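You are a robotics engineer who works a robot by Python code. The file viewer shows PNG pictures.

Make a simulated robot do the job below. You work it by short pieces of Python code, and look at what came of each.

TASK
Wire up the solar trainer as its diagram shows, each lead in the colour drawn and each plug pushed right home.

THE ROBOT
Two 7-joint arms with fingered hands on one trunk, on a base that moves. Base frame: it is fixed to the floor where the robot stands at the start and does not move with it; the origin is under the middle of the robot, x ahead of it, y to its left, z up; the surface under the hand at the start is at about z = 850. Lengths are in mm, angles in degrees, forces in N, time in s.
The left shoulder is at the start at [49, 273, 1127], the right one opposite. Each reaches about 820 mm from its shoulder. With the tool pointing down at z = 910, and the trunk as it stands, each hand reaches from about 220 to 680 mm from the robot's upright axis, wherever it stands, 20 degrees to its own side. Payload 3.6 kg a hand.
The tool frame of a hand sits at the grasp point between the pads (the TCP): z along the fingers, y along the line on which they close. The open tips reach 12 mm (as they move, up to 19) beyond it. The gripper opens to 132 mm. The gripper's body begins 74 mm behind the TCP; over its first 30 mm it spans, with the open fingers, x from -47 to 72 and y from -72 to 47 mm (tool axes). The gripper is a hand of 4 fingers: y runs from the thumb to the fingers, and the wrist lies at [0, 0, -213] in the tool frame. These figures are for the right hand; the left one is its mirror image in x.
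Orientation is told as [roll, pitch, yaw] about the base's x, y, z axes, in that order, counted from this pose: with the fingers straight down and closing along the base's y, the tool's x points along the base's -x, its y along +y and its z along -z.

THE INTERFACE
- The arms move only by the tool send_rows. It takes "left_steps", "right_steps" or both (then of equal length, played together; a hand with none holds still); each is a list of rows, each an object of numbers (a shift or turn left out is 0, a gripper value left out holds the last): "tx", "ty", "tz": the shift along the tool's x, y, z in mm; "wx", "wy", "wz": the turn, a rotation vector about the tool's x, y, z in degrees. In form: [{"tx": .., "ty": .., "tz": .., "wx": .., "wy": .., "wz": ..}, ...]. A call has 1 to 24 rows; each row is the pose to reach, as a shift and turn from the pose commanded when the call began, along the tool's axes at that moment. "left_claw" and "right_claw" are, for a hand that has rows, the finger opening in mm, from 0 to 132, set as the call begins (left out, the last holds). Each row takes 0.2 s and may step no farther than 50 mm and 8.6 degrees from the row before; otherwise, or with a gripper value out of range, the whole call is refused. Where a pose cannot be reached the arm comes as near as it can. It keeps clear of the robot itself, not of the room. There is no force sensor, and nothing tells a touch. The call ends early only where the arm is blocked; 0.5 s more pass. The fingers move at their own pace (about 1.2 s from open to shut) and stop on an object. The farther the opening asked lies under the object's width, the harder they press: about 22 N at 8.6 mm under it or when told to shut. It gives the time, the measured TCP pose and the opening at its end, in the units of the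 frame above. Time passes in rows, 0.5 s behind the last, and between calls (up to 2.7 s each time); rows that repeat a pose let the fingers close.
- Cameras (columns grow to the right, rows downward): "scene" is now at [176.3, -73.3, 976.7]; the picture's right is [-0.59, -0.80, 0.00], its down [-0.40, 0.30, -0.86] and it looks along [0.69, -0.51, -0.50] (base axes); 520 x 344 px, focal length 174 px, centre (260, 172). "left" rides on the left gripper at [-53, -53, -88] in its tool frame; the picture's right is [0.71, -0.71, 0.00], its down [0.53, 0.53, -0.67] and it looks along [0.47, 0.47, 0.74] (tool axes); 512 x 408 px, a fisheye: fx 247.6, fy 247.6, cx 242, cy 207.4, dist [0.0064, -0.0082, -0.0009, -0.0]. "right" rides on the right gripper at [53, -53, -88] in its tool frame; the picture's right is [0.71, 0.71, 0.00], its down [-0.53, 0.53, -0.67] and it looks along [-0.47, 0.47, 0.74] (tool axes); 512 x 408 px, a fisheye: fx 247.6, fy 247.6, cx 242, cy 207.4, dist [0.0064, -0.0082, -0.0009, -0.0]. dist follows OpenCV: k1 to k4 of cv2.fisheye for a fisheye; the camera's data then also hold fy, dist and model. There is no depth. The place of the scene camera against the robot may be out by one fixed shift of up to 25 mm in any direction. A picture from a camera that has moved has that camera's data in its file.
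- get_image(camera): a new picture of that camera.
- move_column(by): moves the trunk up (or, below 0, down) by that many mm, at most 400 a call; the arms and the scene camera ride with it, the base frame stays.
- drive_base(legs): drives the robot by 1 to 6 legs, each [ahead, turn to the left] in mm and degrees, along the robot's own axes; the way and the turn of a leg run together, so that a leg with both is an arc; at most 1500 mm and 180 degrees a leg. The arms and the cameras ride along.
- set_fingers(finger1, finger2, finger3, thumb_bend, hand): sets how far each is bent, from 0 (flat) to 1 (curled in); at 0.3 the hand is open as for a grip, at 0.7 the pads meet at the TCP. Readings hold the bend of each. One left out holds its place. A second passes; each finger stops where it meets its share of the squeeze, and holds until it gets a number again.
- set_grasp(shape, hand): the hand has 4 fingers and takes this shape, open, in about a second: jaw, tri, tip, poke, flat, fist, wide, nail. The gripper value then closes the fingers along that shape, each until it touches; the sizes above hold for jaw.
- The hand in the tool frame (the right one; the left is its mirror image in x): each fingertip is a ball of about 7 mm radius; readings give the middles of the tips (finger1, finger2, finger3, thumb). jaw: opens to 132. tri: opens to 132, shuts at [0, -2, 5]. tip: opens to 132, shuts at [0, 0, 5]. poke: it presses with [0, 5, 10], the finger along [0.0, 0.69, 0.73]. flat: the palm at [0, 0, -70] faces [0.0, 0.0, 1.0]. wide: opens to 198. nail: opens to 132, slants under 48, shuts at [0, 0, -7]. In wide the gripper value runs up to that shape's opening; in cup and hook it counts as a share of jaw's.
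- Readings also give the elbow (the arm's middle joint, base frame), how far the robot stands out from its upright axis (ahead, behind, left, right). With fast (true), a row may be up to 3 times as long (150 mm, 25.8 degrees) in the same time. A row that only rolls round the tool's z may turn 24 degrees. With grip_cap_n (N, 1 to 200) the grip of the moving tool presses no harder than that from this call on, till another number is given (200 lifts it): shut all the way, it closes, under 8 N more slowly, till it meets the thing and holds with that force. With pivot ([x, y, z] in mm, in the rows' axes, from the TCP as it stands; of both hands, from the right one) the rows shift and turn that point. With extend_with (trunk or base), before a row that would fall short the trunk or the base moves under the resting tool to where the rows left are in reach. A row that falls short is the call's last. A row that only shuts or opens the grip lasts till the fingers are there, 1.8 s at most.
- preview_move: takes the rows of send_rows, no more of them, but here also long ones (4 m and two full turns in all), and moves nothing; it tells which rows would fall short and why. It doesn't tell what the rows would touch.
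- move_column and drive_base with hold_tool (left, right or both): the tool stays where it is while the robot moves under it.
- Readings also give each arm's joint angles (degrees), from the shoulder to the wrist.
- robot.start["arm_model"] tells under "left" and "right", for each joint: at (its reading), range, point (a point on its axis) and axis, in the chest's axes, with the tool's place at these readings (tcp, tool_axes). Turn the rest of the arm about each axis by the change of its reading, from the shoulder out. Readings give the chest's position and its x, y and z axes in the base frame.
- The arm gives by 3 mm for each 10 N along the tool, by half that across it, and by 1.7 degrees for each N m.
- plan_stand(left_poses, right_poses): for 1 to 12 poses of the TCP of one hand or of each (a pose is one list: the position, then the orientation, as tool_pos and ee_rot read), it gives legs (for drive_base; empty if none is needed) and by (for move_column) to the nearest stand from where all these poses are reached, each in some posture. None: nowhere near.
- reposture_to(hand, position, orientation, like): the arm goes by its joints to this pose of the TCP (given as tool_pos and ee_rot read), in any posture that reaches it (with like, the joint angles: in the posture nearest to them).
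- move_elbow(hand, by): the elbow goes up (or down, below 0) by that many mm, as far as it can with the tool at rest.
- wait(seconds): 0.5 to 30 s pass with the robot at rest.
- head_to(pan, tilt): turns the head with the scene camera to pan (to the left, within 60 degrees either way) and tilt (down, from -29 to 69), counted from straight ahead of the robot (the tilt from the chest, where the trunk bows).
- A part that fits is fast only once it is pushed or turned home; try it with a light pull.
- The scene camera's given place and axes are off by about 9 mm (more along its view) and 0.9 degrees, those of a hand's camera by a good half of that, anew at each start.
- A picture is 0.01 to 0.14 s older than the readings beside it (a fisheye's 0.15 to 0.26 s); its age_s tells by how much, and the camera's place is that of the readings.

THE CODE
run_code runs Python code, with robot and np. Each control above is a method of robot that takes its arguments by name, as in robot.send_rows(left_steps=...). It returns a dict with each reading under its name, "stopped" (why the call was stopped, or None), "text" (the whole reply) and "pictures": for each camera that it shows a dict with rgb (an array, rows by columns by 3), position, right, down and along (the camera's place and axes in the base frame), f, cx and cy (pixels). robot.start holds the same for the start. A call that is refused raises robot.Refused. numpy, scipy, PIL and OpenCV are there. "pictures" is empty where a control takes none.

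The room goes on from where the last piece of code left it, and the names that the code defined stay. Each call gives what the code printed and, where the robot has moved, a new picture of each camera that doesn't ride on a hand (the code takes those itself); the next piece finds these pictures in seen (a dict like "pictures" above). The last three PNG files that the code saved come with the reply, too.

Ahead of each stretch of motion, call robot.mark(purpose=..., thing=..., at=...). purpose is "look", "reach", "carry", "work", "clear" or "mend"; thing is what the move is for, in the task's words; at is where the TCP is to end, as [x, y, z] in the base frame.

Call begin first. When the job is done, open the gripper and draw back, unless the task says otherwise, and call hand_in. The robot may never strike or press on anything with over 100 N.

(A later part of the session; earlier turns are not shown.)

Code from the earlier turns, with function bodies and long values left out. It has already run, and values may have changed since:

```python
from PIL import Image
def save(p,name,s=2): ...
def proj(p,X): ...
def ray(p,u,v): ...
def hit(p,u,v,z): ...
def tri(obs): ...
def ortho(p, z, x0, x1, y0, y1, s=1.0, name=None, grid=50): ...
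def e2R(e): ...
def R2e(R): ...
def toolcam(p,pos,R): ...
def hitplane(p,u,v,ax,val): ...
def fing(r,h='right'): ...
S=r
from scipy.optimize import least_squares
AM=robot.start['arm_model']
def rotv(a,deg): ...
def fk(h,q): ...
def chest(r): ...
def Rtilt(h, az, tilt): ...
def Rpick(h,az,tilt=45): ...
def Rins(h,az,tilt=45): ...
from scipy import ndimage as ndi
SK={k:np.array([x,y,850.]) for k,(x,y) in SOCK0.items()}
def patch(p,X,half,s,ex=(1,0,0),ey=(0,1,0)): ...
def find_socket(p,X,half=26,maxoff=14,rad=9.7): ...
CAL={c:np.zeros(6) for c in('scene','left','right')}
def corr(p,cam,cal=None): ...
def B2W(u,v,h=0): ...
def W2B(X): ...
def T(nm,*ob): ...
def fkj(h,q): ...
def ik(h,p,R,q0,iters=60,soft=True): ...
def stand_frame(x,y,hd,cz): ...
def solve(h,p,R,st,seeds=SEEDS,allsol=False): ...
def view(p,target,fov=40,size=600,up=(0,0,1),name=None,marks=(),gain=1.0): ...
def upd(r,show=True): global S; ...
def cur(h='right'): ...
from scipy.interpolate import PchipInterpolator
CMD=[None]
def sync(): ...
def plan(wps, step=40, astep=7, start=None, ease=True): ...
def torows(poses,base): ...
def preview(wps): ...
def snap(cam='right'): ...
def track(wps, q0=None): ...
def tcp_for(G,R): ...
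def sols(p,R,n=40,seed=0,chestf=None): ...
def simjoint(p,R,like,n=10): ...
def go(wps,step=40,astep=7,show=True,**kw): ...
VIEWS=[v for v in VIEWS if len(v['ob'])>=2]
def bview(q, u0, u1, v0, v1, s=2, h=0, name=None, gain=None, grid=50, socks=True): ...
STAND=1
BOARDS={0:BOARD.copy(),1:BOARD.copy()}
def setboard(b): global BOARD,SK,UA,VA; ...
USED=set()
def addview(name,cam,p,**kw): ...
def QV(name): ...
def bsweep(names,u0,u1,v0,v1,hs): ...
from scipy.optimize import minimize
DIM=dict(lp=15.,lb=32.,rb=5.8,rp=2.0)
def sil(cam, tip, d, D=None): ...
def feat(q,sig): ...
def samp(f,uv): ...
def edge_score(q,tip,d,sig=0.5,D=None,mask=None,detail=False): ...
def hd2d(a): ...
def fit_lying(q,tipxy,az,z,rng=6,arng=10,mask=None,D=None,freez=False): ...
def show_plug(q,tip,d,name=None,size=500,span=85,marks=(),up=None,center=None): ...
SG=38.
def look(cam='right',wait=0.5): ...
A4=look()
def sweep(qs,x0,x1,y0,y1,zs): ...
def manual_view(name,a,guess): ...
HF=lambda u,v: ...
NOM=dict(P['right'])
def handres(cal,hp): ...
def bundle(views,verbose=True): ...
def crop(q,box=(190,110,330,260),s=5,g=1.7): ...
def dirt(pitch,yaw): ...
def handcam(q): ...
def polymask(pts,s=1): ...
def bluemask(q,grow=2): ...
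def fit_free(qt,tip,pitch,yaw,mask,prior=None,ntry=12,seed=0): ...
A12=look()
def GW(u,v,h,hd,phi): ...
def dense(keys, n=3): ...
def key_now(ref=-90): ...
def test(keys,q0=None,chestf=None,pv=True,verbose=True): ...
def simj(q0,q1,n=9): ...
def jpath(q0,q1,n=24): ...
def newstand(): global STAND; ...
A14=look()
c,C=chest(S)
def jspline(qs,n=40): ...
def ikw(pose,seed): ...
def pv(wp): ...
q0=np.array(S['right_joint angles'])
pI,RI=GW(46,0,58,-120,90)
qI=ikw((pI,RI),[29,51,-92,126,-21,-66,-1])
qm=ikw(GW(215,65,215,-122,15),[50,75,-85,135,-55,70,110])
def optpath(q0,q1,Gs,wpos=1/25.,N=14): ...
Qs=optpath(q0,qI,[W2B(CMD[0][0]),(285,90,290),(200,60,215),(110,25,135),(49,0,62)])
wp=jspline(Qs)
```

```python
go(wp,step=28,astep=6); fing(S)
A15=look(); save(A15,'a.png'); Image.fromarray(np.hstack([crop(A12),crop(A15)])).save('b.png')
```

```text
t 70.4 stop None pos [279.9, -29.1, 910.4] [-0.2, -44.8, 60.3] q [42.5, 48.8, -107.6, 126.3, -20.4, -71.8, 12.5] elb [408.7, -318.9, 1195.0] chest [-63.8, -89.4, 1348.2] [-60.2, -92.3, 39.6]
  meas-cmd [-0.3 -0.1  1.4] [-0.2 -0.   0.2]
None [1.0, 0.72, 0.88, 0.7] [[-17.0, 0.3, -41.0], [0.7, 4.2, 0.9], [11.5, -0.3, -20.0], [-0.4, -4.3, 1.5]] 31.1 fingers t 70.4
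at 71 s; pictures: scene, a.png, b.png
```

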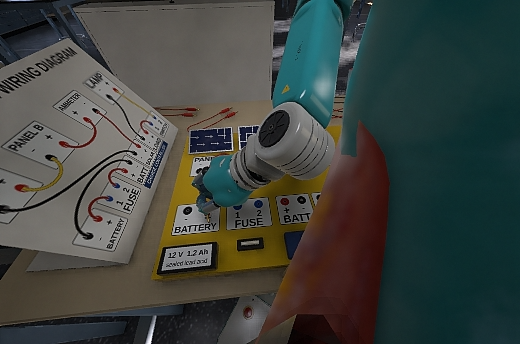

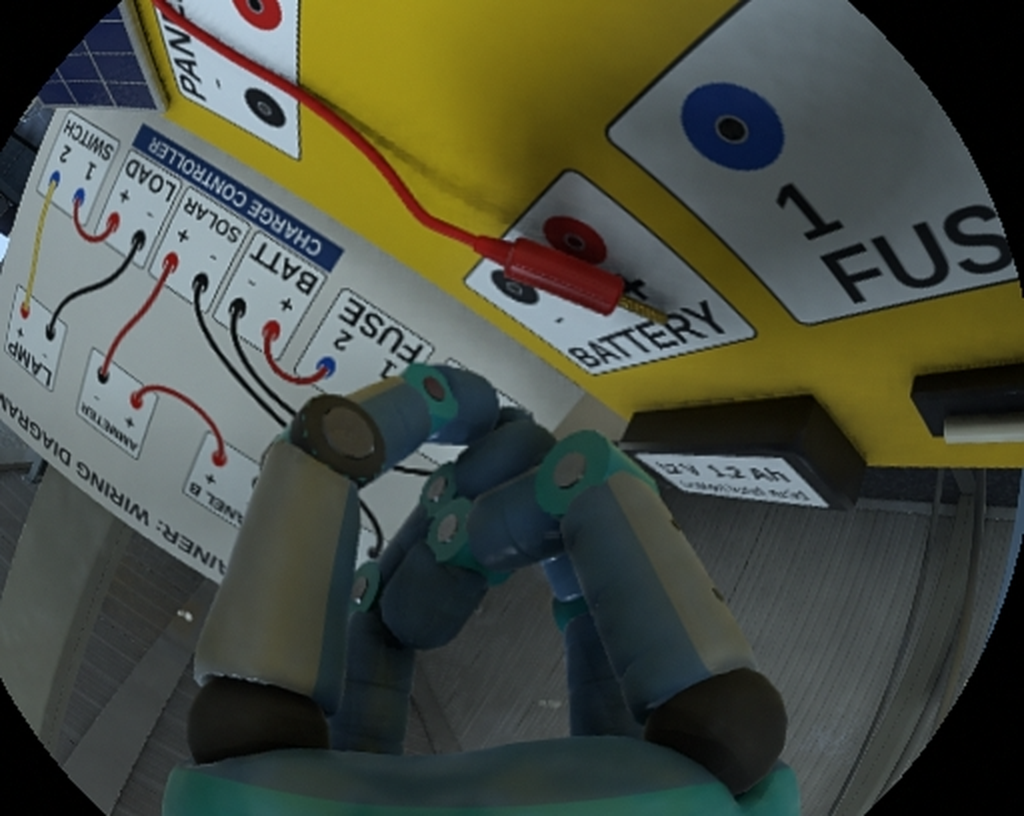

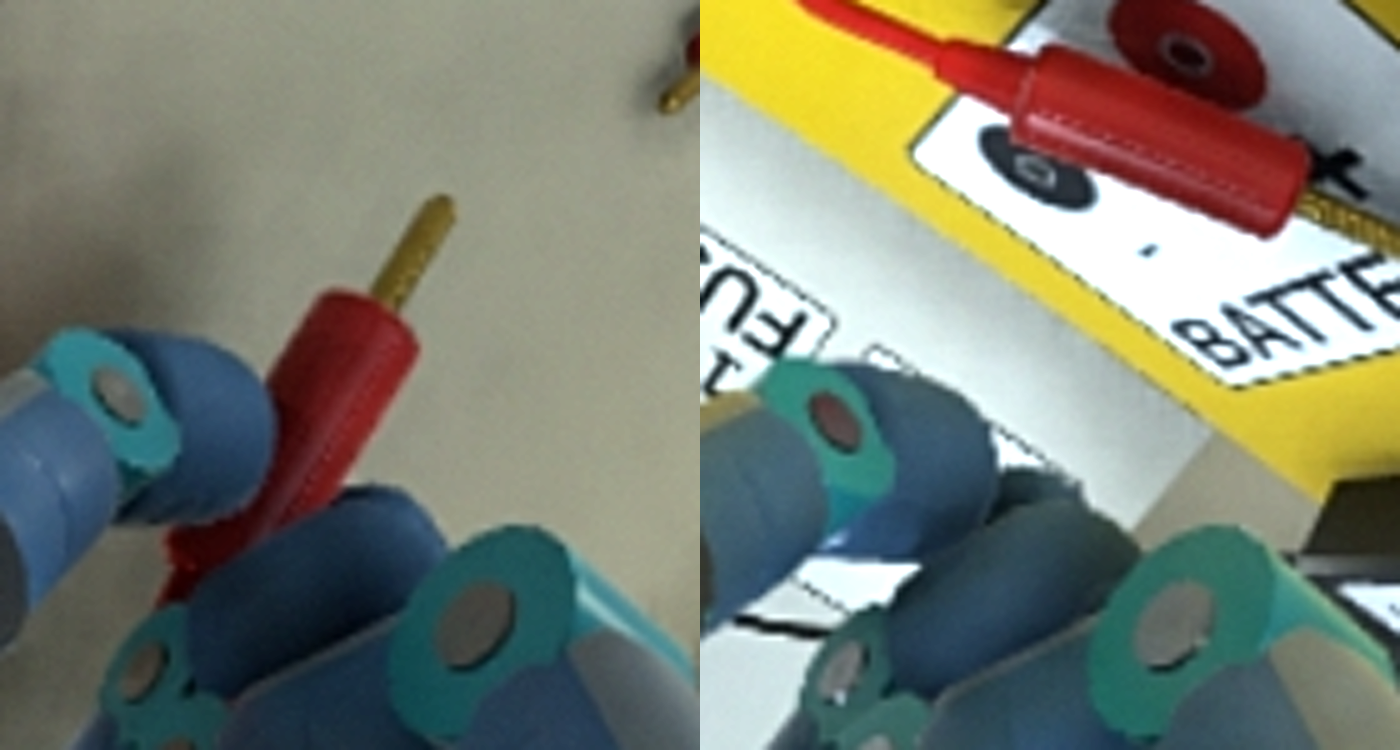

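```python
A16=look(); fing(S); save(A16,'a.png')
L1=snap('left'); save(L1,'b.png')
bview(A16,-60,260,-80,200,3,name='c.png');
```

```text
None [1.0, 0.72, 0.88, 0.7] [[-17.0, 0.3, -41.0], [0.7, 4.2, 0.9], [11.5, -0.3, -20.0], [0.7, -5.0, 2.3]] 32.5 fingers t 71.4
at 71 s; pictures: scene, a.png, b.png, c.png
```

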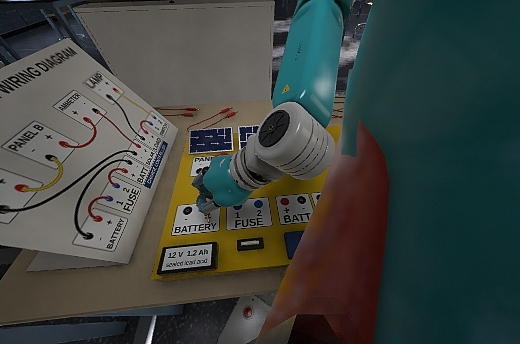

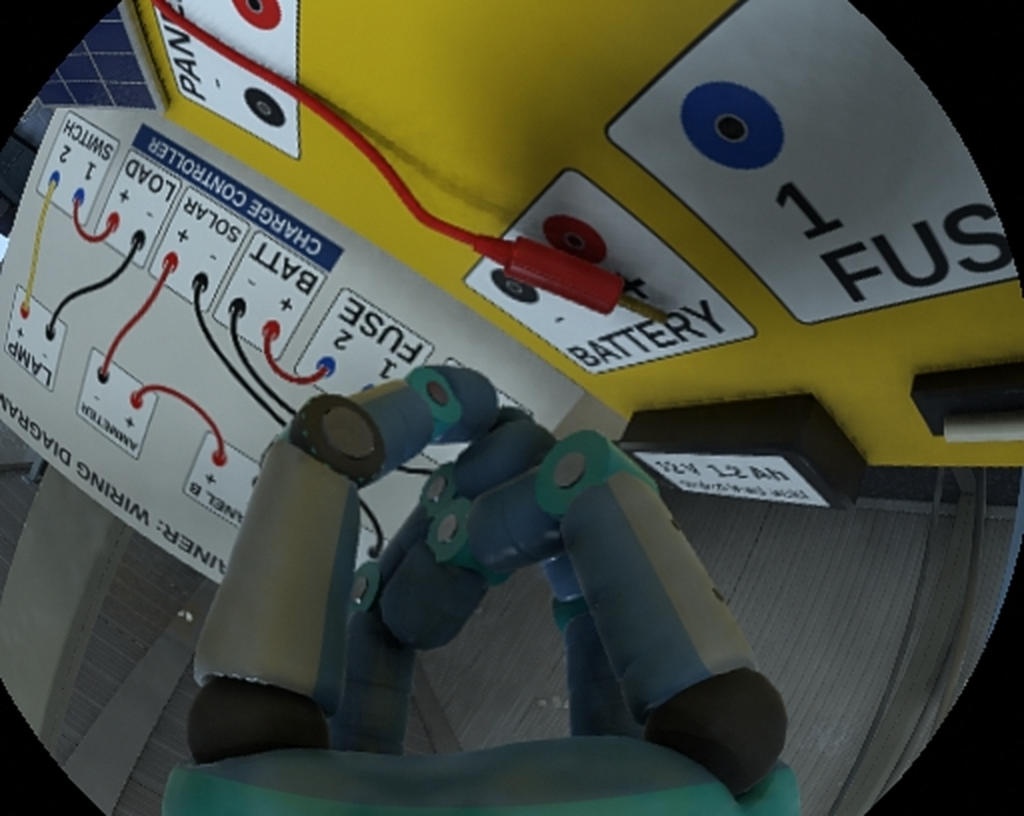

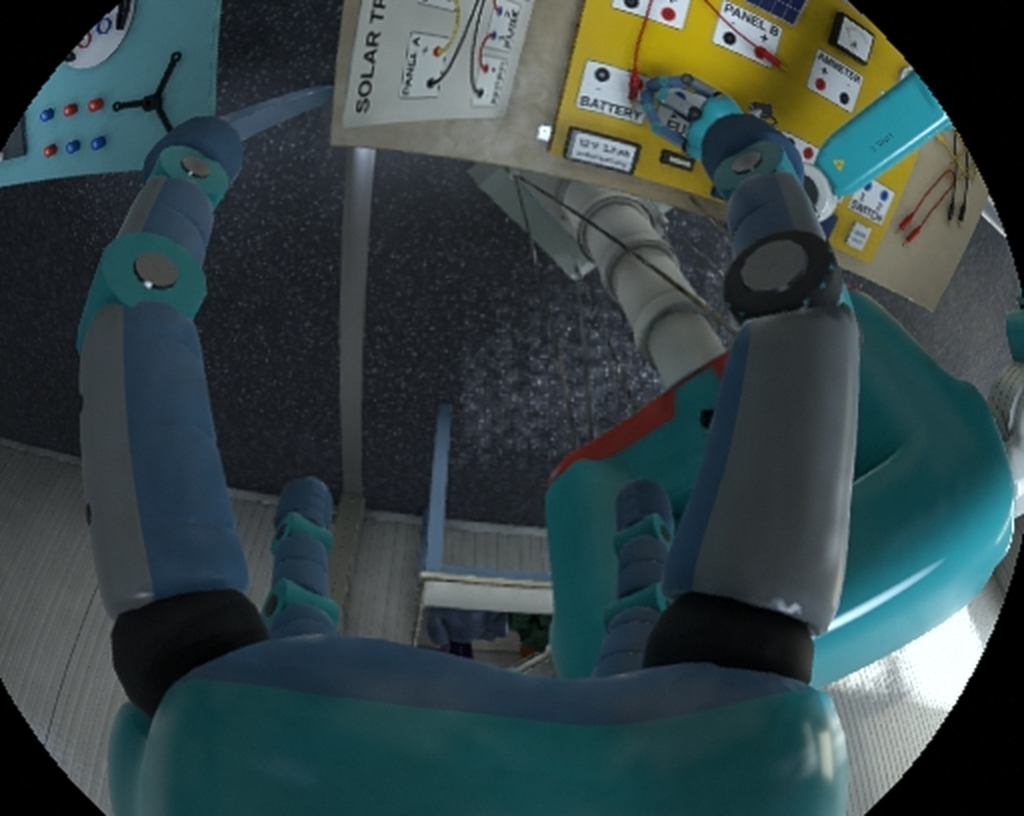

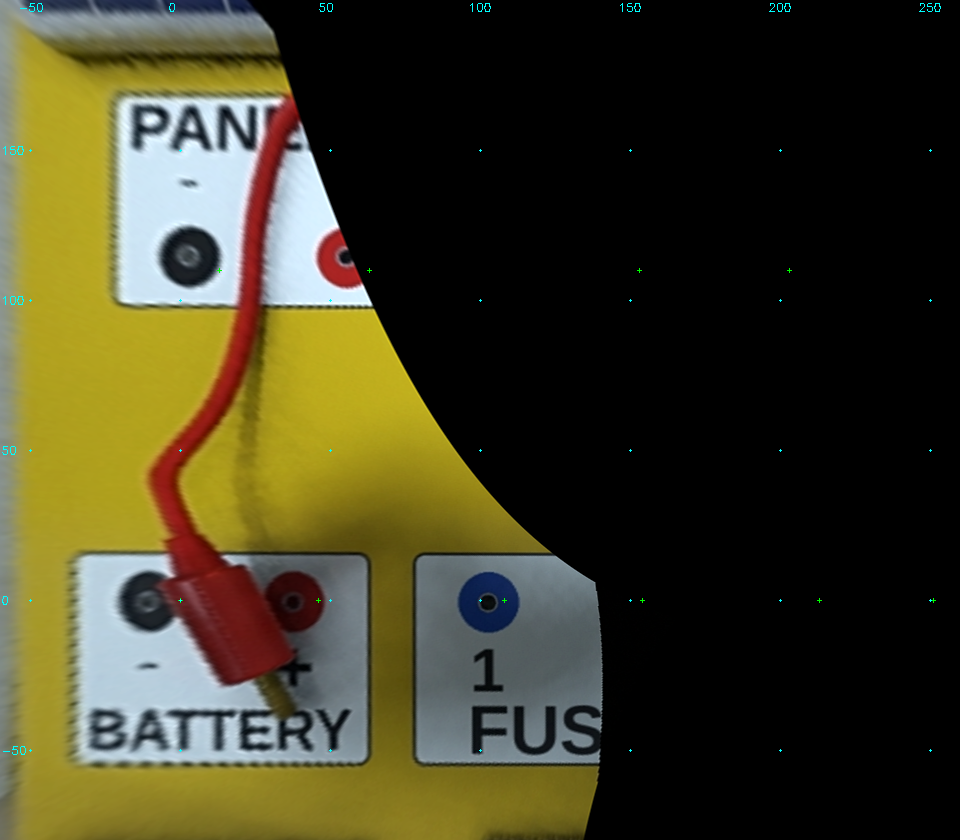

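```python
print(addview('A16','right',A16['raw'],maxoff=13),addview('L1','left',L1['raw'],maxoff=9)); bundle(VIEWS,2)
a=bview(QV('L1'),-60,340,-90,220,2.2); b=bview(QV('A16'),-60,140,-90,220,2.2)
Image.fromarray(np.hstack([a,b])).save('a.png')
```

```text
['F1', 'A-'] ['BATTERY-', 'SOLAR+', 'SW2', 'A+', 'B-', 'AM+', 'AM-']
boards {1: [294.09, 19.04, 849.8, -14.59], 2: [294.46, 19.76, 849.8, -14.66]}
right [ 0.1  -5.03  2.59  0.07  0.31  0.39] scene [  3.85   6.08 -10.7   -0.96  -0.37   0.65] [ 67.4   6.6 -14.6   1.9] [ 54.5 -54.4 -82.7]
A3b 4 rms px 0.06 [ 0.14 -0.71  0.49  0.09 -0.01 -0.02]
A4 3 rms px 0.24 [ 0.28 -0.04 -0.39 -0.03  0.05  0.  ]
A13 12 rms px 0.03 [ 0.14  0.55 -0.28 -0.05  0.05 -0.03]
A14 10 rms px 0.05 [ 0.17  0.55 -0.93 -0.03  0.    0.03]
A16 2 rms px 0.03 [ 0.73 -1.78  0.25  0.06  0.04  0.07]
L1 7 rms px 0.05 [ 0.28  0.28  0.02 -0.04  0.06  0.05]
at 71 s; pictures: a.png
```

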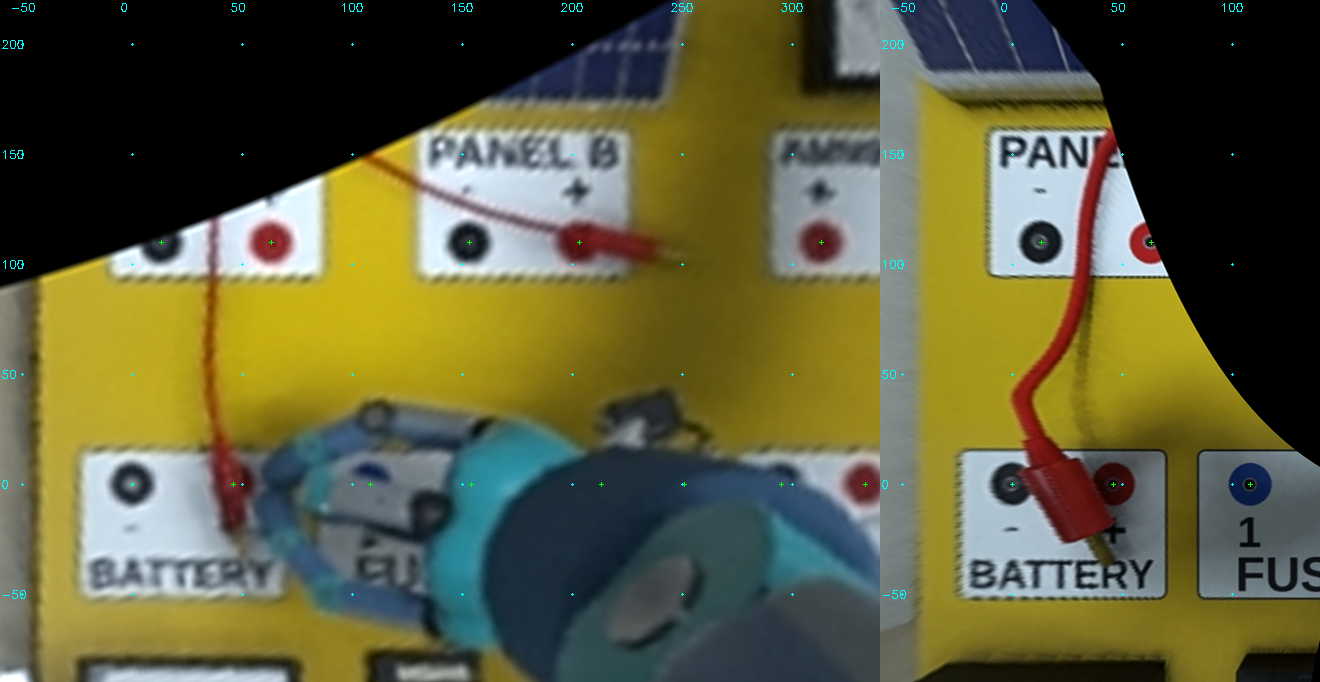

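```python
def find_socket(p,X,half=None,maxoff=8,rad=10.0,minfrac=0.55):
    s=3; half=maxoff+rad+5
    im,G,ok=patch(p,X,half,s)
    if ok.mean()<0.6: return None
    pxmm=np.linalg.svd(np.stack([proj(p,X+np.array([1,0,0]))-proj(p,X),proj(p,X+np.array([0,1,0]))-proj(p,X)]))[1]
    if pxmm[1]<0.2: return None
    g=np.log(im.astype(np.float32).min(2)+25); c=(g.shape[0]-1)/2
    dl=max(0.8,0.7/pxmm[1]); th=np.linspace(0,2*np.pi,48,endpoint=False); cs,sn=np.cos(th),np.sin(th); okf=ok.astype(np.float32)
    def prof(a,b,r,dl):
        a=np.asarray(a)[...,None]; b=np.asarray(b)[...,None]
        f=lambda im_,rr:ndi.map_coordinates(im_,[c+s*(a+rr*cs),c+s*(b+rr*sn)],order=1,mode='nearest')
        return (f(g,r+dl)-f(g,r-dl))*(f(okf,r+dl)>0.9)
    o=np.arange(-maxoff,maxoff+.1,1.); A,B=np.meshgrid(o,o,indexing='ij')
    sc=np.clip(prof(A,B,rad,dl+0.8),-0.2,0.6).mean(-1); i=np.unravel_index(sc.argmax(),sc.shape)
    if sc[i]<0.22: return None
    x=np.array([A[i],B[i],rad]); lin=im.astype(np.float32).min(2)
    for it in range(3):
        rr=x[2]+np.linspace(-1,1,21)*(dl+1.3)
        pr=np.stack([ndi.map_coordinates(lin,[c+s*(x[0]+r*cs),c+s*(x[1]+r*sn)],order=1,mode='nearest') for r in rr],1)
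        lo=pr[:,:3].mean(1); hi=pr[:,-3:].mean(1); good=(hi+25>1.45*(lo+25))&(ndi.map_coordinates(okf,[c+s*(x[0]+rr[-1]*cs),c+s*(x[1]+rr[-1]*sn)],order=1)>0.9)
        if good.mean()<minfrac: return None
        re=rr[-1]-np.clip((pr-lo[:,None])/(hi-lo+1e-6)[:,None],-0.2,1.2).mean(1)*(rr[-1]-rr[0])
        pa=(x[0]+re*cs)[good]; pb=(x[1]+re*sn)[good]
        r=least_squares(lambda y:np.r_[np.hypot(pa-y[0],pb-y[1])-y[2]],x,loss='cauchy',f_scale=0.25); x=r.x
    if (np.abs(r.fun)<0.45+0.1/pxmm[1]).sum()<48*minfrac or abs(x[2]-rad)>1.1: return None
    Xc=np.asarray(X)+[x[0],x[1],0]
    return proj(p,Xc),x[2],Xc
def refit_view(v):
    setboard(BOARDS[v['stand']]); q=corr(v['p'],v['cam'],CAL[v['cam']]+v['e']); ob={}; rs=[]
    for k,X in SK.items():
        if k in USED and k not in v['ob']: continue
        f=find_socket(q,X,maxoff=3)
        if f is not None: ob[k]=f[0]; rs.append(f[1])
    setboard(BOARDS[STAND]); return ob,rs
for v in VIEWS:
    ob,rs=refit_view(v); print(v['name'],len(v['ob']),'->',len(ob),np.round(np.median(rs),2) if rs else None)
    if len(ob)>=len(v['ob']): v['ob']=ob
bundle(VIEWS,2)
```

```text
scene 20 -> 17 9.57
left 12 -> 14 9.49
right 19 -> 19 9.46
scene2 20 -> 20 9.54
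left2 18 -> 18 9.45
right2 20 -> 20 9.44
s3 7 -> 7 9.55
A3b 4 -> 2 9.34
A4 3 -> 0 None
A13 12 -> 13 9.47
A14 10 -> 10 9.49
A16 2 -> 4 9.64
L1 7 -> 8 9.29
boards {1: [294.1, 19.08, 849.8, -14.6], 2: [294.45, 19.82, 849.8, -14.67]}
right [ 0.05 -4.91  2.57  0.08  0.33  0.39] scene [  3.98   6.23 -10.81  -0.95  -0.39   0.64] [ 67.3   6.5 -14.7   1.8] [ 54.4 -54.3 -82.8]
A3b 4 rms px 0.06 [ 0.13 -0.72  0.57  0.08 -0.02 -0.02]
A4 3 rms px 0.24 [ 0.27 -0.03 -0.32 -0.03  0.04 -0.  ]
A13 13 rms px 0.04 [ 0.09  0.57 -0.26 -0.05  0.04 -0.03]
A14 10 rms px 0.05 [ 0.11  0.52 -0.89 -0.04 -0.01  0.05]
A16 4 rms px 0.1 [ 0.78 -1.7   0.37  0.1   0.07  0.07]
L1 8 rms px 0.09 [ 0.38  0.27  0.   -0.05  0.07  0.04]
at 71 s; pictures: none, as the robot has not moved
```

```python
AZU=lambda: BOARD[3]-90
ZB=lambda: BOARD[2]+5.75
ZTAB=lambda: BOARD[2]-22.5
DIM.update(rb=5.75)
t,az,f=fit_lying(QV('L1'),B2W(253,101),AZU()-10,ZB(),rng=4); print(W2B(t).round(1),az,f)
def prekey(t,az,back=45,s=None):
    R=Rpick('right',az); G=t-(s or SG)*hd2d(az); G[2]=t[2]+1.2
    return [*W2B(G-back*R[:,2]),az,0]
k0=key_now(); k1=prekey(t,az); print(np.round(k0,1),np.round(k1,1))
keys=[k0,(90,40,90,-118,60),(150,95,85,az,15),k1]
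qs,e=test(keys); print(qs[::2].round())
```

```text
[237.3 106.2   5.8] -110.78047673184025 66.47412019968033
[  47.4   -0.5   55.7 -120.    90. ] [ 167.8  113.6   38.8 -110.8    0. ]
err 0.1 margin [ 99.  65.  38.  10.  65.  32. 105.] maxstep 12.0 end [  64.   42. -109.   83.   99.  -83.  -67.] elb [ 434. -220. 1258.]
    every row is in reach
[[  47.   52. -107.  130.   -9.  -69.    9.]
 [  57.   58. -107.  134.   15.  -64.    2.]
 [  66.   60. -109.  131.   39.  -57.  -10.]
 [  70.   60. -108.  124.   63.  -58.  -29.]
 [  71.   57. -108.  115.   81.  -64.  -45.]
 [  70.   52. -108.  104.   93.  -74.  -56.]
 [  64.   42. -109.   83.   99.  -83.  -67.]]
at 71 s; pictures: scene
```

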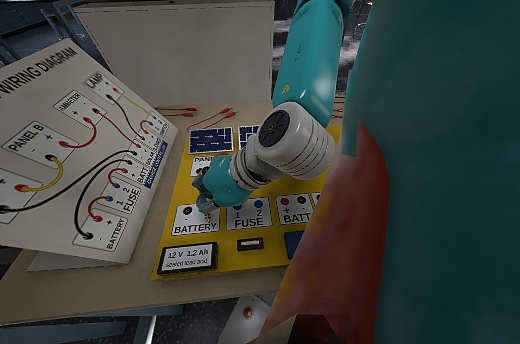

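```python
t=B2W(252,101.5,5.75); az=-116
robot.mark(purpose="mend",thing="red lead, other plug",at=list((t-38*hd2d(az)).round()))
fing(upd(robot.set_fingers(finger2=0.6,thumb_bend=0.6,hand='right'),False))
keys=[k0,(90,40,90,-118,60),(155,95,85,az,15),prekey(t,az)]
go(dense(keys))
A17=look(); fing(S)
t,az,f=fit_lying(A17,t,az,ZB(),rng=6,mask=bluemask(A17)); print(W2B(t).round(1),az,f)
print(addview('A17','right',A17['raw'],maxoff=7)); bundle(VIEWS,1); print(VIEWS[-1]['e'].round(2))
show_plug(A17,t,hd2d(az),'b.png'); save(A17,'a.png')
```

```text
None [1.0, 0.6, 0.88, 0.61] [[-17.0, 0.3, -41.0], [0.0, 23.1, 5.2], [11.5, -0.3, -20.0], [0.1, -19.1, 2.3]] 36.2 fingers t 72.4
t 75.8 stop None pos [359.0, -184.5, 893.9] [0.2, 45.1, 64.2] q [67.8, 43.0, -117.8, 84.8, 106.5, -75.8, -66.4] elb [438.4, -219.6, 1278.3] chest [-62.8, -88.8, 1350.0] [-60.2, -92.3, 39.6]
  meas-cmd [-2.  -0.8  1.8] [-0.   0.2  0.1]
None [1.0, 0.6, 0.88, 0.61] [[-17.0, 0.3, -41.0], [0.0, 23.1, 5.2], [11.5, -0.3, -20.0], [-0.2, -21.5, 3.3]] 37.5 fingers t 76.3
[248.3 101.4   5.8] -116.87817716334882 63.08893801460772
['BATT+', 'BATT-', 'SOLAR-', 'SOLAR+', 'LOAD-', 'LOAD+', 'SW1', 'SW2', 'B-', 'AM+', 'AM-']
boards {1: [294.05, 19.1, 849.83, -14.59], 2: [294.19, 19.93, 849.83, -14.65]}
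right [-0.01 -4.88  2.59  0.09  0.36  0.4 ] scene [  4.04   6.29 -10.93  -0.95  -0.39   0.63] [ 67.3   6.5 -14.7   1.8] [ 54.3 -54.4 -82.8]
[-0.06 -0.16 -0.12  0.04  0.06  0.05]
at 76 s; pictures: scene, b.png, a.png
```

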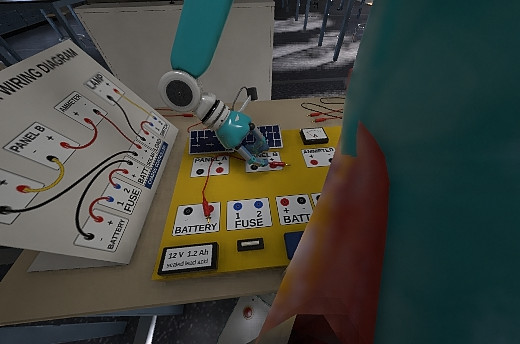

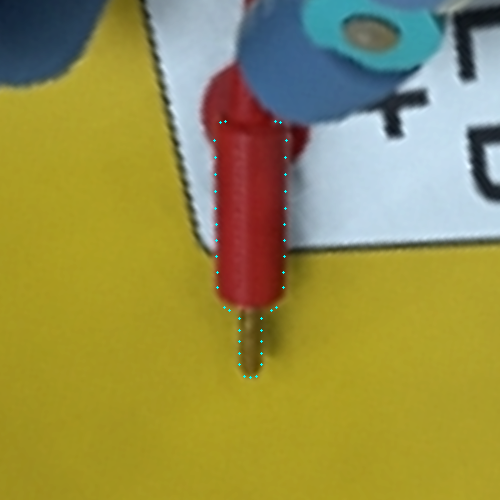

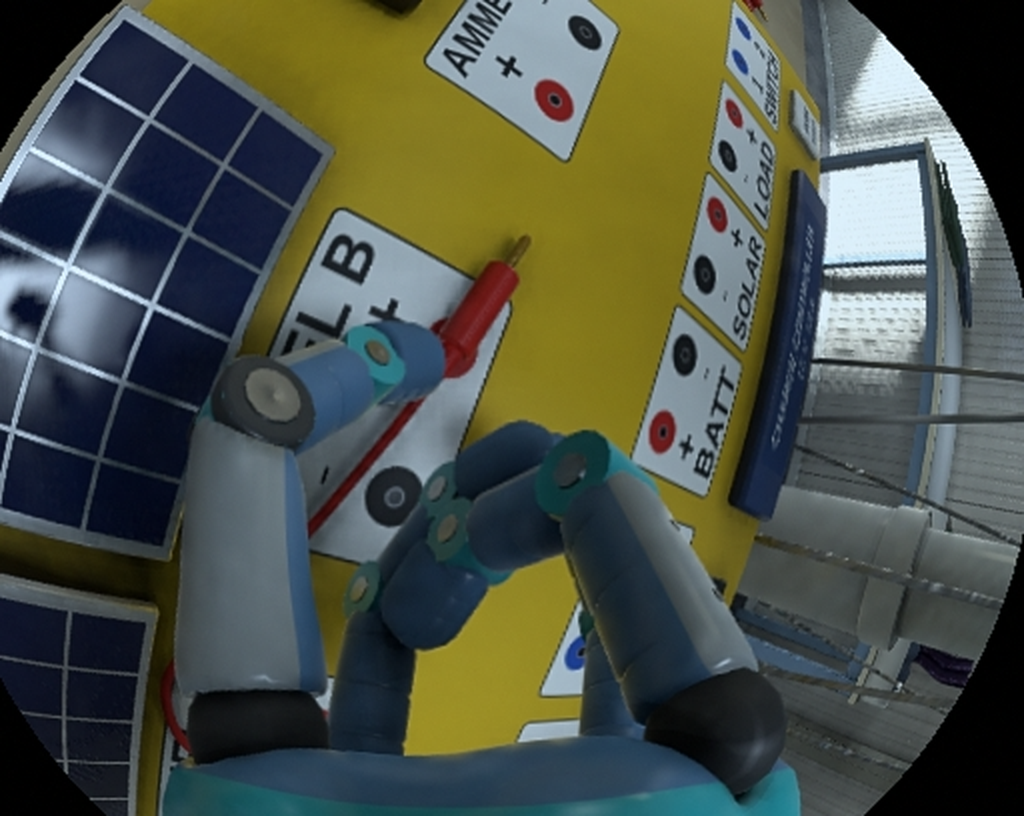

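```python
def pose_from_cam(q):
    h=corr(NOM,'right'); Bh=np.stack([h['right'],h['down'],h['along']],1); Bw=np.stack([q['right'],q['down'],q['along']],1)
    R=Bw@Bh.T; return q['position']-R@h['position'],R
def locate(q,maxoff=6,name=None,verbose=True):
    # camera pose against the board from its sockets, with the readings as a prior
    ob={}
    for k,X in SK.items():
        if k in USED: continue
        f=find_socket(q,X,maxoff=maxoff)
        if f is not None: ob[k]=f[0]
    if not ob:
        if verbose: print('no sockets seen')
        return q
    X=np.array([SK[k] for k in ob]); uv=np.array(list(ob.values()))
    f=lambda e:np.r_[(proj(corr(q['raw'],q['cam'],CAL[q['cam']]+e),X)-uv).ravel()/0.25,e/[1.2,1.2,1.2,.15,.15,.15]]
    s=least_squares(f,np.zeros(6),loss='soft_l1',f_scale=2); o=corr(q['raw'],q['cam'],CAL[q['cam']]+s.x); o['raw']=q['raw']; o['cam']=q['cam']; o['ob']=ob
    if verbose: print('located by',len(ob),'sockets: shift',(o['position']-q['position']).round(1),'rot',s.x[3:].round(2),'rms',(0.25*np.sqrt(np.mean(s.fun[:-6]**2))).round(2))
    if name and len(ob)>=3: VIEWS.append(dict(name=name,cam=q['cam'],p=q['raw'],ob=ob,stand=STAND,e=s.x))
    return o
def rebase(q):
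    # take the pose seen by the camera as the commanded one (free air only)
    CMD[0]=pose_from_cam(q)
q=QV('A17'); t,az,f=fit_lying(q,t,az,ZB(),rng=2,arng=0,mask=bluemask(A17)); rebase(q); print(CMD[0][0].round(1),cur()[0])
Rp=Rpick('right',az); G=t-36*hd2d(az); G[2]=BOARD[2]+7.0
go([(tcp_for(G+[0,0,8],Rp)-6*Rp[:,2],Rp),(tcp_for(G,Rp),Rp)],step=15); fing(S)
fing(upd(robot.set_fingers(finger2=0.76,thumb_bend=0.70,hand='right')))
B1=look(); fing(S)
go([(tcp_for(G-[0,0,3],Rp),Rp)],step=10); fing(S)
B2=look(); fing(S)
robot.mark(purpose="carry",thing="red plug to FUSE 1",at=list(B2W(108,0,55).round()))
go([(tcp_for(G+[0,0,50],Rp),Rp)],step=15)
B3=look(); fing(S)
def crops(qs,name,box=(200,125,320,250),s=4,g=1.6): Image.fromarray(np.hstack([crop(q,box,s,g) for q in qs])).save(name)
crops([B1,B2,B3],'a.png')
```

```text
[ 360.4 -183.7  893.7] [ 359.  -184.3  894. ]
t 77.7 stop None pos [346.3, -211.3, 862.2] [0.3, 45.1, 63.7] q [64.3, 42.8, -120.0, 84.4, 104.7, -71.3, -66.0] elb [437.6, -228.5, 1259.2] chest [-64.0, -89.4, 1347.5] [-60.2, -92.3, 39.6]
  meas-cmd [-1.1 -0.2  1.8] [0.  0.2 0.4]
None [1.0, 0.61, 0.88, 0.61] [[-17.0, 0.3, -41.0], [0.1, 22.4, 4.5], [11.5, -0.3, -20.0], [-0.2, -21.5, 3.3]] 37.2 fingers t 77.7
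t 79.0 stop None pos [345.4, -207.1, 863.5] [0.8, 45.2, 63.8] q [64.3, 42.8, -119.8, 84.5, 105.1, -71.5, -66.0] elb [437.6, -228.5, 1259.2] chest [-64.5, -89.0, 1347.4] [-60.2, -92.3, 39.6]
None [1.0, 0.62, 0.88, 0.72] [[-17.0, 0.3, -41.0], [-0.2, 17.6, 6.9], [11.5, -0.3, -20.0], [0.3, -4.0, 1.0]] 30.6 fingers t 79.0
None [1.0, 0.63, 0.88, 0.7] [[-17.0, 0.3, -41.0], [-0.6, 17.3, 7.6], [11.5, -0.3, -20.0], [-0.4, -2.2, -2.0]] 28.4 fingers t 79.7
t 80.4 stop None pos [345.8, -209.1, 863.5] [0.8, 45.5, 63.9] q [64.2, 42.7, -119.8, 84.0, 105.2, -71.8, -66.5] elb [437.6, -228.5, 1259.2] chest [-63.7, -89.4, 1345.8] [-60.2, -92.3, 39.6]
  meas-cmd [-1.6  2.   6.1] [-0.2  0.7  0.3]
None [1.0, 0.62, 0.88, 0.7] [[-17.0, 0.3, -41.0], [0.3, 18.0, 6.5], [11.5, -0.3, -20.0], [-0.2, -1.1, -2.8]] 27.6 fingers t 80.4
None [1.0, 0.62, 0.88, 0.71] [[-17.0, 0.3, -41.0], [0.3, 18.0, 6.5], [11.5, -0.3, -20.0], [-0.2, -1.1, -2.8]] 26.9 fingers t 81.0
t 82.6 stop None pos [346.3, -210.2, 910.0] [0.0, 45.0, 63.3] q [70.3, 48.1, -120.6, 94.3, 105.4, -72.9, -62.3] elb [448.7, -238.6, 1299.4] chest [-62.9, -89.3, 1348.1] [-60.2, -92.3, 39.6]
  meas-cmd [-1.1  0.9 -0.4] [-0.   0.   0.2]
None [1.0, 0.61, 0.88, 0.72] [[-17.0, 0.3, -41.0], [-0.4, 18.0, 9.0], [12.6, 0.0, -20.6], [0.2, -0.7, -1.1]] 28.1 fingers t 83.2
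at 83 s; pictures: scene, a.png
```

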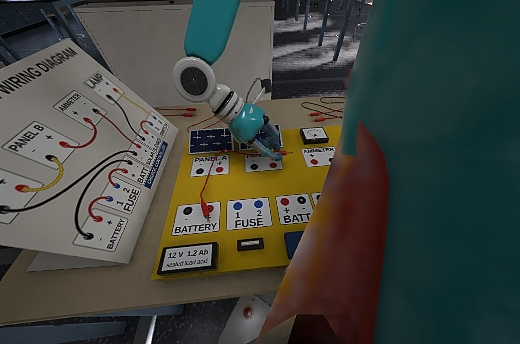

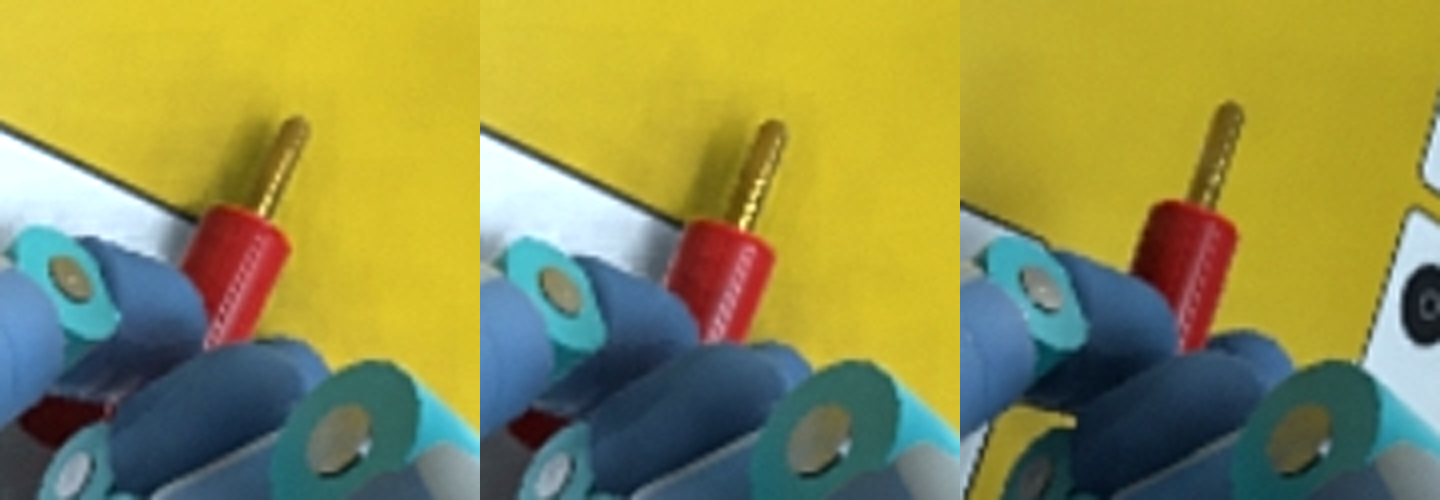

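```python
robot.mark(purpose="mend",thing="red plug",at=list(G.round()))
G2=G.copy(); G2[2]=BOARD[2]+11
go([(tcp_for(G2,Rp),Rp)],step=20,grip_cap_n=7); fing(S)
fing(upd(robot.set_fingers(finger2=0.6,thumb_bend=0.6,hand='right'),False))
B4=look(); fing(S); q=locate(B4)
t,az,f=fit_lying(q,t,az,ZB(),rng=8,arng=15,mask=bluemask(B4)); print(W2B(t).round(1),az,f)
pos,R=pose_from_cam(q); print('pose by cam',pos.round(1),'reading',cur()[0],'cmd',CMD[0][0].round(1))
show_plug(q,t,hd2d(az),'a.png',marks=[pos+R@np.array(S['right_fingertips'][i]) for i in(1,3)]);
```

```text
t 84.4 stop None pos [347.6, -211.4, 865.6] [0.3, 45.2, 63.3] q [64.4, 43.3, -119.7, 85.0, 104.4, -71.8, -65.6] elb [435.5, -230.9, 1263.4] chest [-63.5, -89.7, 1348.6] [-60.2, -92.3, 39.6]
  meas-cmd [ 0.2 -0.3  1.2] [-0.1  0.3  0. ]
None [1.0, 0.61, 0.88, 0.7] [[-17.0, 0.3, -41.0], [0.5, 15.6, 11.6], [10.6, -0.3, -20.1], [0.6, -2.0, -1.0]] 28.8 fingers t 84.4
None [1.0, 0.61, 0.88, 0.66] [[-17.0, 0.3, -41.0], [0.3, 18.0, 9.4], [10.6, -0.3, -20.1], [-0.6, -15.1, 2.7]] 34.2 fingers t 85.7
None [1.0, 0.62, 0.88, 0.37] [[-17.0, 0.3, -41.0], [-0.5, 18.1, 8.2], [10.6, -0.3, -20.1], [0.7, -23.6, 2.6]] 37.4 fingers t 86.4
located by 11 sockets: shift [-0.9  0.5 -0.2] rot [-0.03  0.05  0.04] rms 0.05
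[247.5  96.5   5.8] -113.14110188486484 47.72630205229055
pose by cam [ 347.3 -211.   864.9] reading [ 346.5 -210.7  863.5] cmd [ 347.4 -211.1  864.4]
at 87 s; pictures: scene, a.png
```

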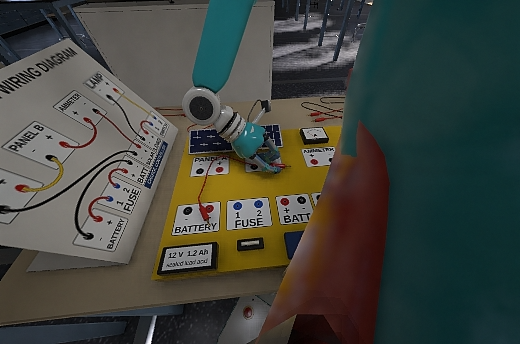

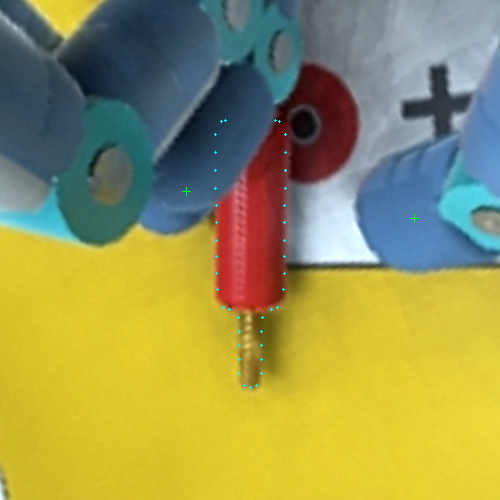

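```python
rebase(q)
Rp=Rpick('right',az); G=t-36*hd2d(az); G[2]=BOARD[2]+14
fing(upd(robot.set_fingers(finger2=0.56,thumb_bend=0.56,hand='right'),False))
go([(tcp_for(G,Rp),Rp)],step=10); fing(S)
B5=look(); fing(S)
fing(upd(robot.set_fingers(finger2=0.63,thumb_bend=0.63,hand='right'),False))
B5=look(); fing(S)
```

```text
None [1.0, 0.57, 0.88, 0.56] [[-17.0, 0.3, -41.0], [-0.2, 26.5, 7.8], [10.6, -0.3, -20.1], [0.0, -23.6, -1.0]] 34.9 fingers t 88.0
t 88.7 stop None pos [340.6, -207.8, 866.2] [0.1, 45.2, 66.6] q [65.9, 41.6, -121.5, 87.0, 103.4, -71.1, -64.6] elb [436.6, -217.6, 1263.9] chest [-63.1, -89.1, 1347.5] [-60.2, -92.3, 39.6]
  meas-cmd [ 0.1 -0.2 -1.2] [-0.2  0.1 -0.3]
None [1.0, 0.55, 0.88, 0.57] [[-17.0, 0.3, -41.0], [0.4, 31.5, 6.2], [10.6, -0.3, -20.1], [-0.4, -25.8, 2.8]] 38.8 fingers t 88.7
None [1.0, 0.56, 0.88, 0.57] [[-17.0, 0.3, -41.0], [0.1, 30.3, 5.2], [10.6, -0.3, -20.1], [-0.1, -24.2, 1.7]] 36.4 fingers t 89.2
None [1.0, 0.6, 0.88, 0.65] [[-17.0, 0.3, -41.0], [0.6, 22.5, 5.8], [10.6, -0.3, -20.1], [0.0, -12.8, 0.3]] 31.5 fingers t 90.5
None [1.0, 0.62, 0.88, 0.64] [[-17.0, 0.3, -41.0], [-0.3, 19.0, 5.8], [10.6, -0.3, -20.1], [-0.2, -14.0, -0.6]] 31.4 fingers t 91.0
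at 91 s; pictures: scene
```

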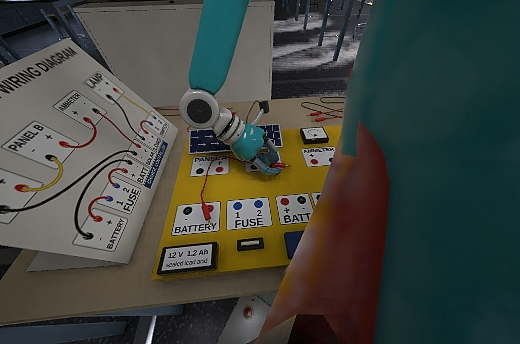

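```python
fing(upd(robot.set_fingers(thumb_bend=0.4,hand='right'),False))
B6=look(); fing(S)
fing(upd(robot.set_fingers(thumb_bend=0.62,hand='right'),False))
B7=look(wait=1); fing(S)
B8=look(wait=0.5); fing(S)
Image.fromarray(np.vstack([np.hstack([crop(q,(70,110,300,290),3,1.6) for q in qs]) for qs in([A4,B5],[B6,B8])])).save('a.png')
```

```text
None [1.0, 0.63, 0.88, 0.41] [[-17.0, 0.3, -41.0], [0.1, 18.2, 5.1], [10.6, -0.3, -20.1], [1.1, -40.0, 6.7]] 49.8 fingers t 92.3
None [1.0, 0.63, 0.88, 0.42] [[-17.0, 0.3, -41.0], [0.1, 18.2, 5.1], [10.6, -0.3, -20.1], [-0.4, -51.1, 5.8]] 56.6 fingers t 92.8
None [1.0, 0.63, 0.88, 0.57] [[-17.0, 0.3, -41.0], [0.1, 18.2, 5.1], [10.6, -0.3, -20.1], [-0.2, -31.5, 7.8]] 44.6 fingers t 94.1
None [1.0, 0.63, 0.88, 0.63] [[-17.0, 0.3, -41.0], [0.1, 18.2, 5.1], [10.6, -0.3, -20.1], [-0.4, -17.4, 3.5]] 36.0 fingers t 95.1
None [1.0, 0.63, 0.88, 0.63] [[-17.0, 0.3, -41.0], [0.1, 18.2, 5.1], [10.6, -0.3, -20.1], [-0.2, -16.3, 2.8]] 34.5 fingers t 95.6
at 96 s; pictures: scene, a.png
```

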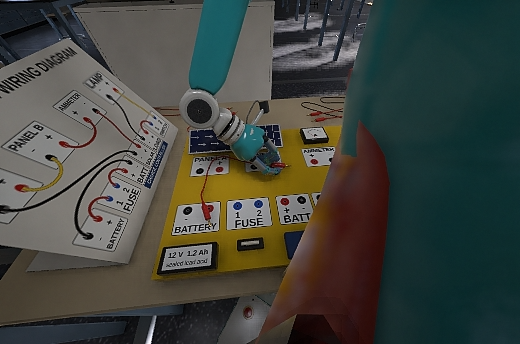

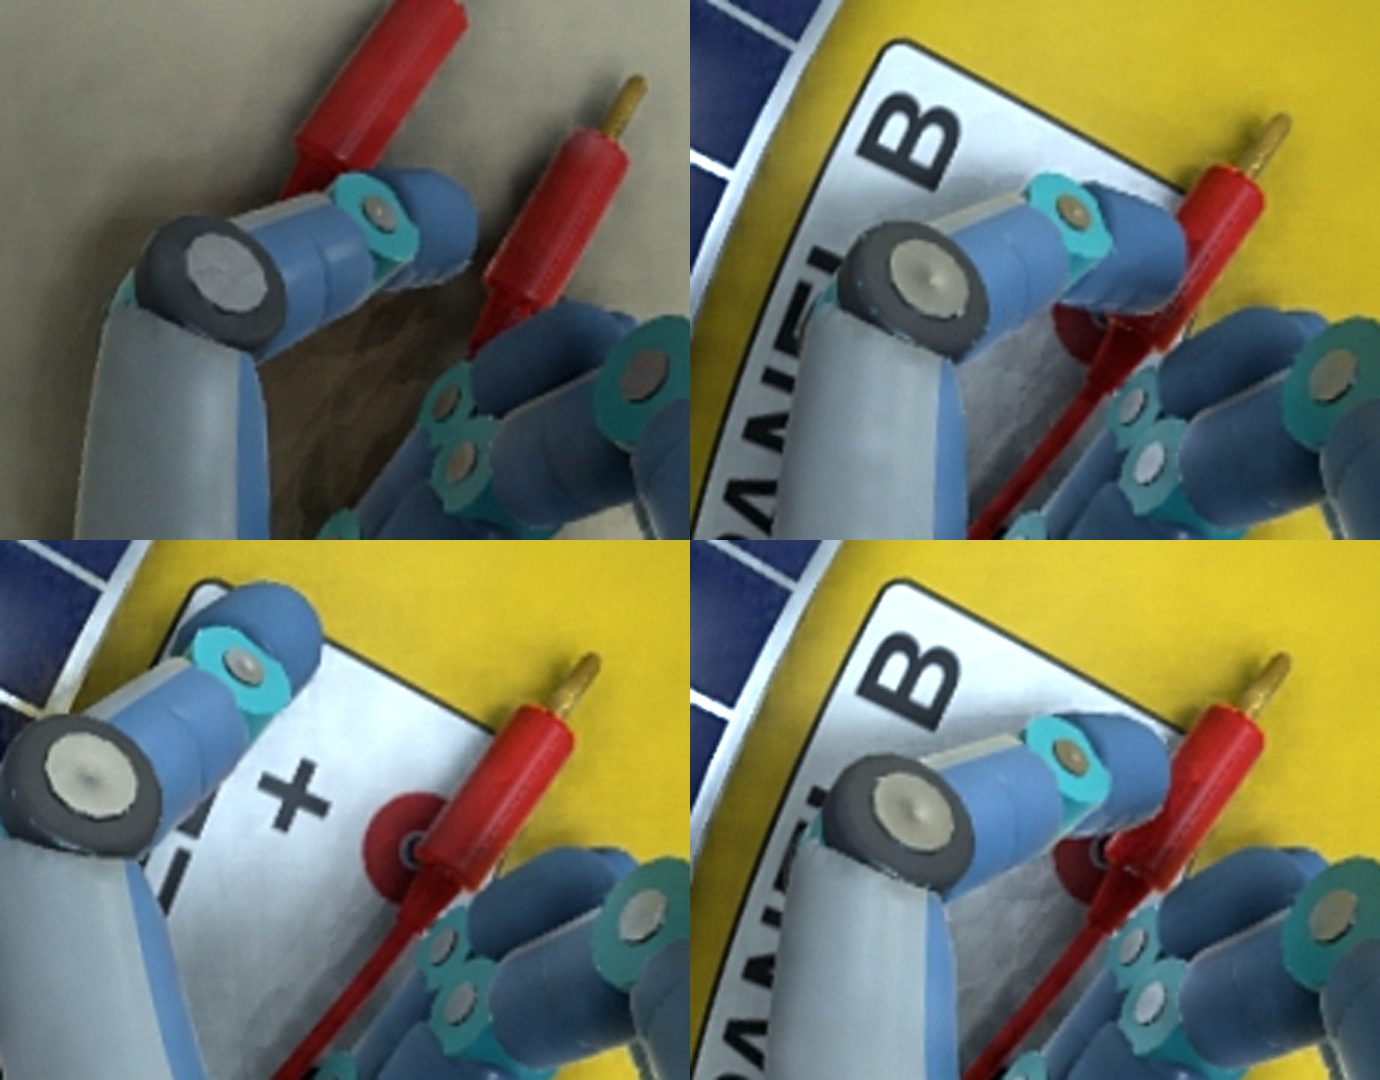

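```python
def dvec(az,tilt):
    return hd2d(az)*np.cos(np.radians(tilt))-np.array([0,0,np.sin(np.radians(tilt))])
def fit_rest(q,tipxy,az,zs,rng=6,arng=10,mask=None,tilts=(0,8,16)):
    # plug resting on a surface at height zs, flat or tipped onto its pin
    out=[]
    for tl in tilts:
        zf=zs+DIM['rb']*np.cos(np.radians(tl)); c0=np.r_[np.array(tipxy[:2])-DIM['lp']*hd2d(az)[:2]]
        def sc(x,sig):
            d=dvec(x[2]*2,tl); return -edge_score(q,np.r_[x[:2],zf]+DIM['lp']*d,d,sig,None,mask)
        best=sorted([(sc(x,1.0),i,x) for i,x in enumerate(np.array([c0[0]+dx,c0[1]+dy,(az+da)/2]) for dx in np.arange(-rng,rng+.1,2) for dy in np.arange(-rng,rng+.1,2) for da in np.arange(-arng,arng+.1,5))],key=lambda t:t[0])
        r=min((minimize(sc,x,args=(0.4,),method='Nelder-Mead',options=dict(initial_simplex=x+np.vstack([0*x,np.eye(3)]),xatol=.02,fatol=.005)) for _,_,x in best[:4]),key=lambda r:r.fun)
        d=dvec(r.x[2]*2,tl); out.append((-r.fun,np.r_[r.x[:2],zf]+DIM['lp']*d,r.x[2]*2,tl))
    print('  fit by tilt',[(o[3],round(o[0],1)) for o in out]); return max(out,key=lambda o:o[0])
q=locate(B6); f,t,az,tl=fit_rest(q,t,az,BOARD[2],rng=4,mask=bluemask(B6),tilts=(0,5,10,16)); print(W2B(t).round(1),az,tl)
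show_plug(q,t,dvec(az,tl),'a.png');
```

```text
located by 11 sockets: shift [ 0.7 -0.2  0.7] rot [-0.14  0.    0.09] rms 0.12
  fit by tilt [(0, np.float64(57.8)), (5, np.float64(56.2)), (10, np.float64(55.2)), (16, np.float64(55.5))]
[246.8  96.2   5.8] -117.61543307401257 0
at 96 s; pictures: a.png
```

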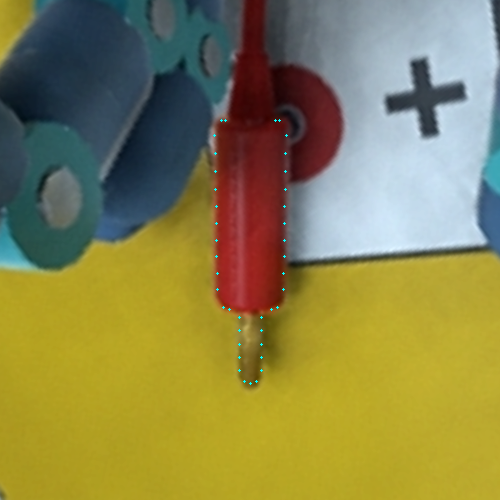

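```python
rebase(q)
Rp=Rpick('right',az); G=t-35*hd2d(az); G[2]=BOARD[2]+9.0
go([(tcp_for(G,Rp),Rp)],step=10); fing(S)
C0=look(); fing(S)
fing(upd(robot.set_fingers(finger2=0.72,thumb_bend=0.72,hand='right')))
C1=look(); fing(S); print('meas-cmd',(cur()[0]-CMD[0][0]).round(1))
C2=look(); fing(S)
crops([C0,C1,C2],'a.png')
```

```text
t 96.1 stop None pos [341.9, -208.6, 861.6] [-0.3, 44.9, 62.4] q [64.7, 42.4, -120.5, 85.3, 105.0, -70.6, -64.2] elb [436.6, -223.7, 1260.2] chest [-63.1, -89.6, 1347.5] [-60.2, -92.3, 39.6]
  meas-cmd [-0.8  0.4 -0.8] [-0.  -0.2  0.2]
None [1.0, 0.63, 0.88, 0.63] [[-17.0, 0.3, -41.0], [0.1, 18.2, 5.1], [10.6, -0.3, -20.1], [-0.3, -15.7, 2.2]] 34.4 fingers t 96.1
None [1.0, 0.63, 0.88, 0.63] [[-17.0, 0.3, -41.0], [0.1, 18.2, 5.1], [10.6, -0.3, -20.1], [-0.3, -15.7, 2.2]] 34.4 fingers t 96.6
t 97.8 stop None pos [341.9, -208.3, 861.7] [-0.3, 44.8, 62.7] q [64.7, 42.5, -120.5, 85.3, 104.9, -70.6, -64.3] elb [436.3, -223.3, 1264.0] chest [-63.3, -89.2, 1347.5] [-60.2, -92.3, 39.6]
None [1.0, 0.63, 0.88, 0.73] [[-17.0, 0.3, -41.0], [0.4, 17.2, 5.7], [10.6, -0.3, -20.1], [-0.5, -4.1, 1.7]] 31.7 fingers t 97.8
None [1.0, 0.63, 0.88, 0.71] [[-17.0, 0.3, -41.0], [0.2, 17.2, 6.6], [10.6, -0.3, -20.1], [0.6, -4.4, 1.6]] 32.0 fingers t 98.5
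meas-cmd [-0.4  0.6 -0.5]
None [1.0, 0.63, 0.88, 0.72] [[-17.0, 0.3, -41.0], [0.0, 18.1, 5.3], [10.6, -0.3, -20.1], [0.1, -2.7, 0.9]] 30.8 fingers t 99.2
at 99 s; pictures: scene, a.png
```

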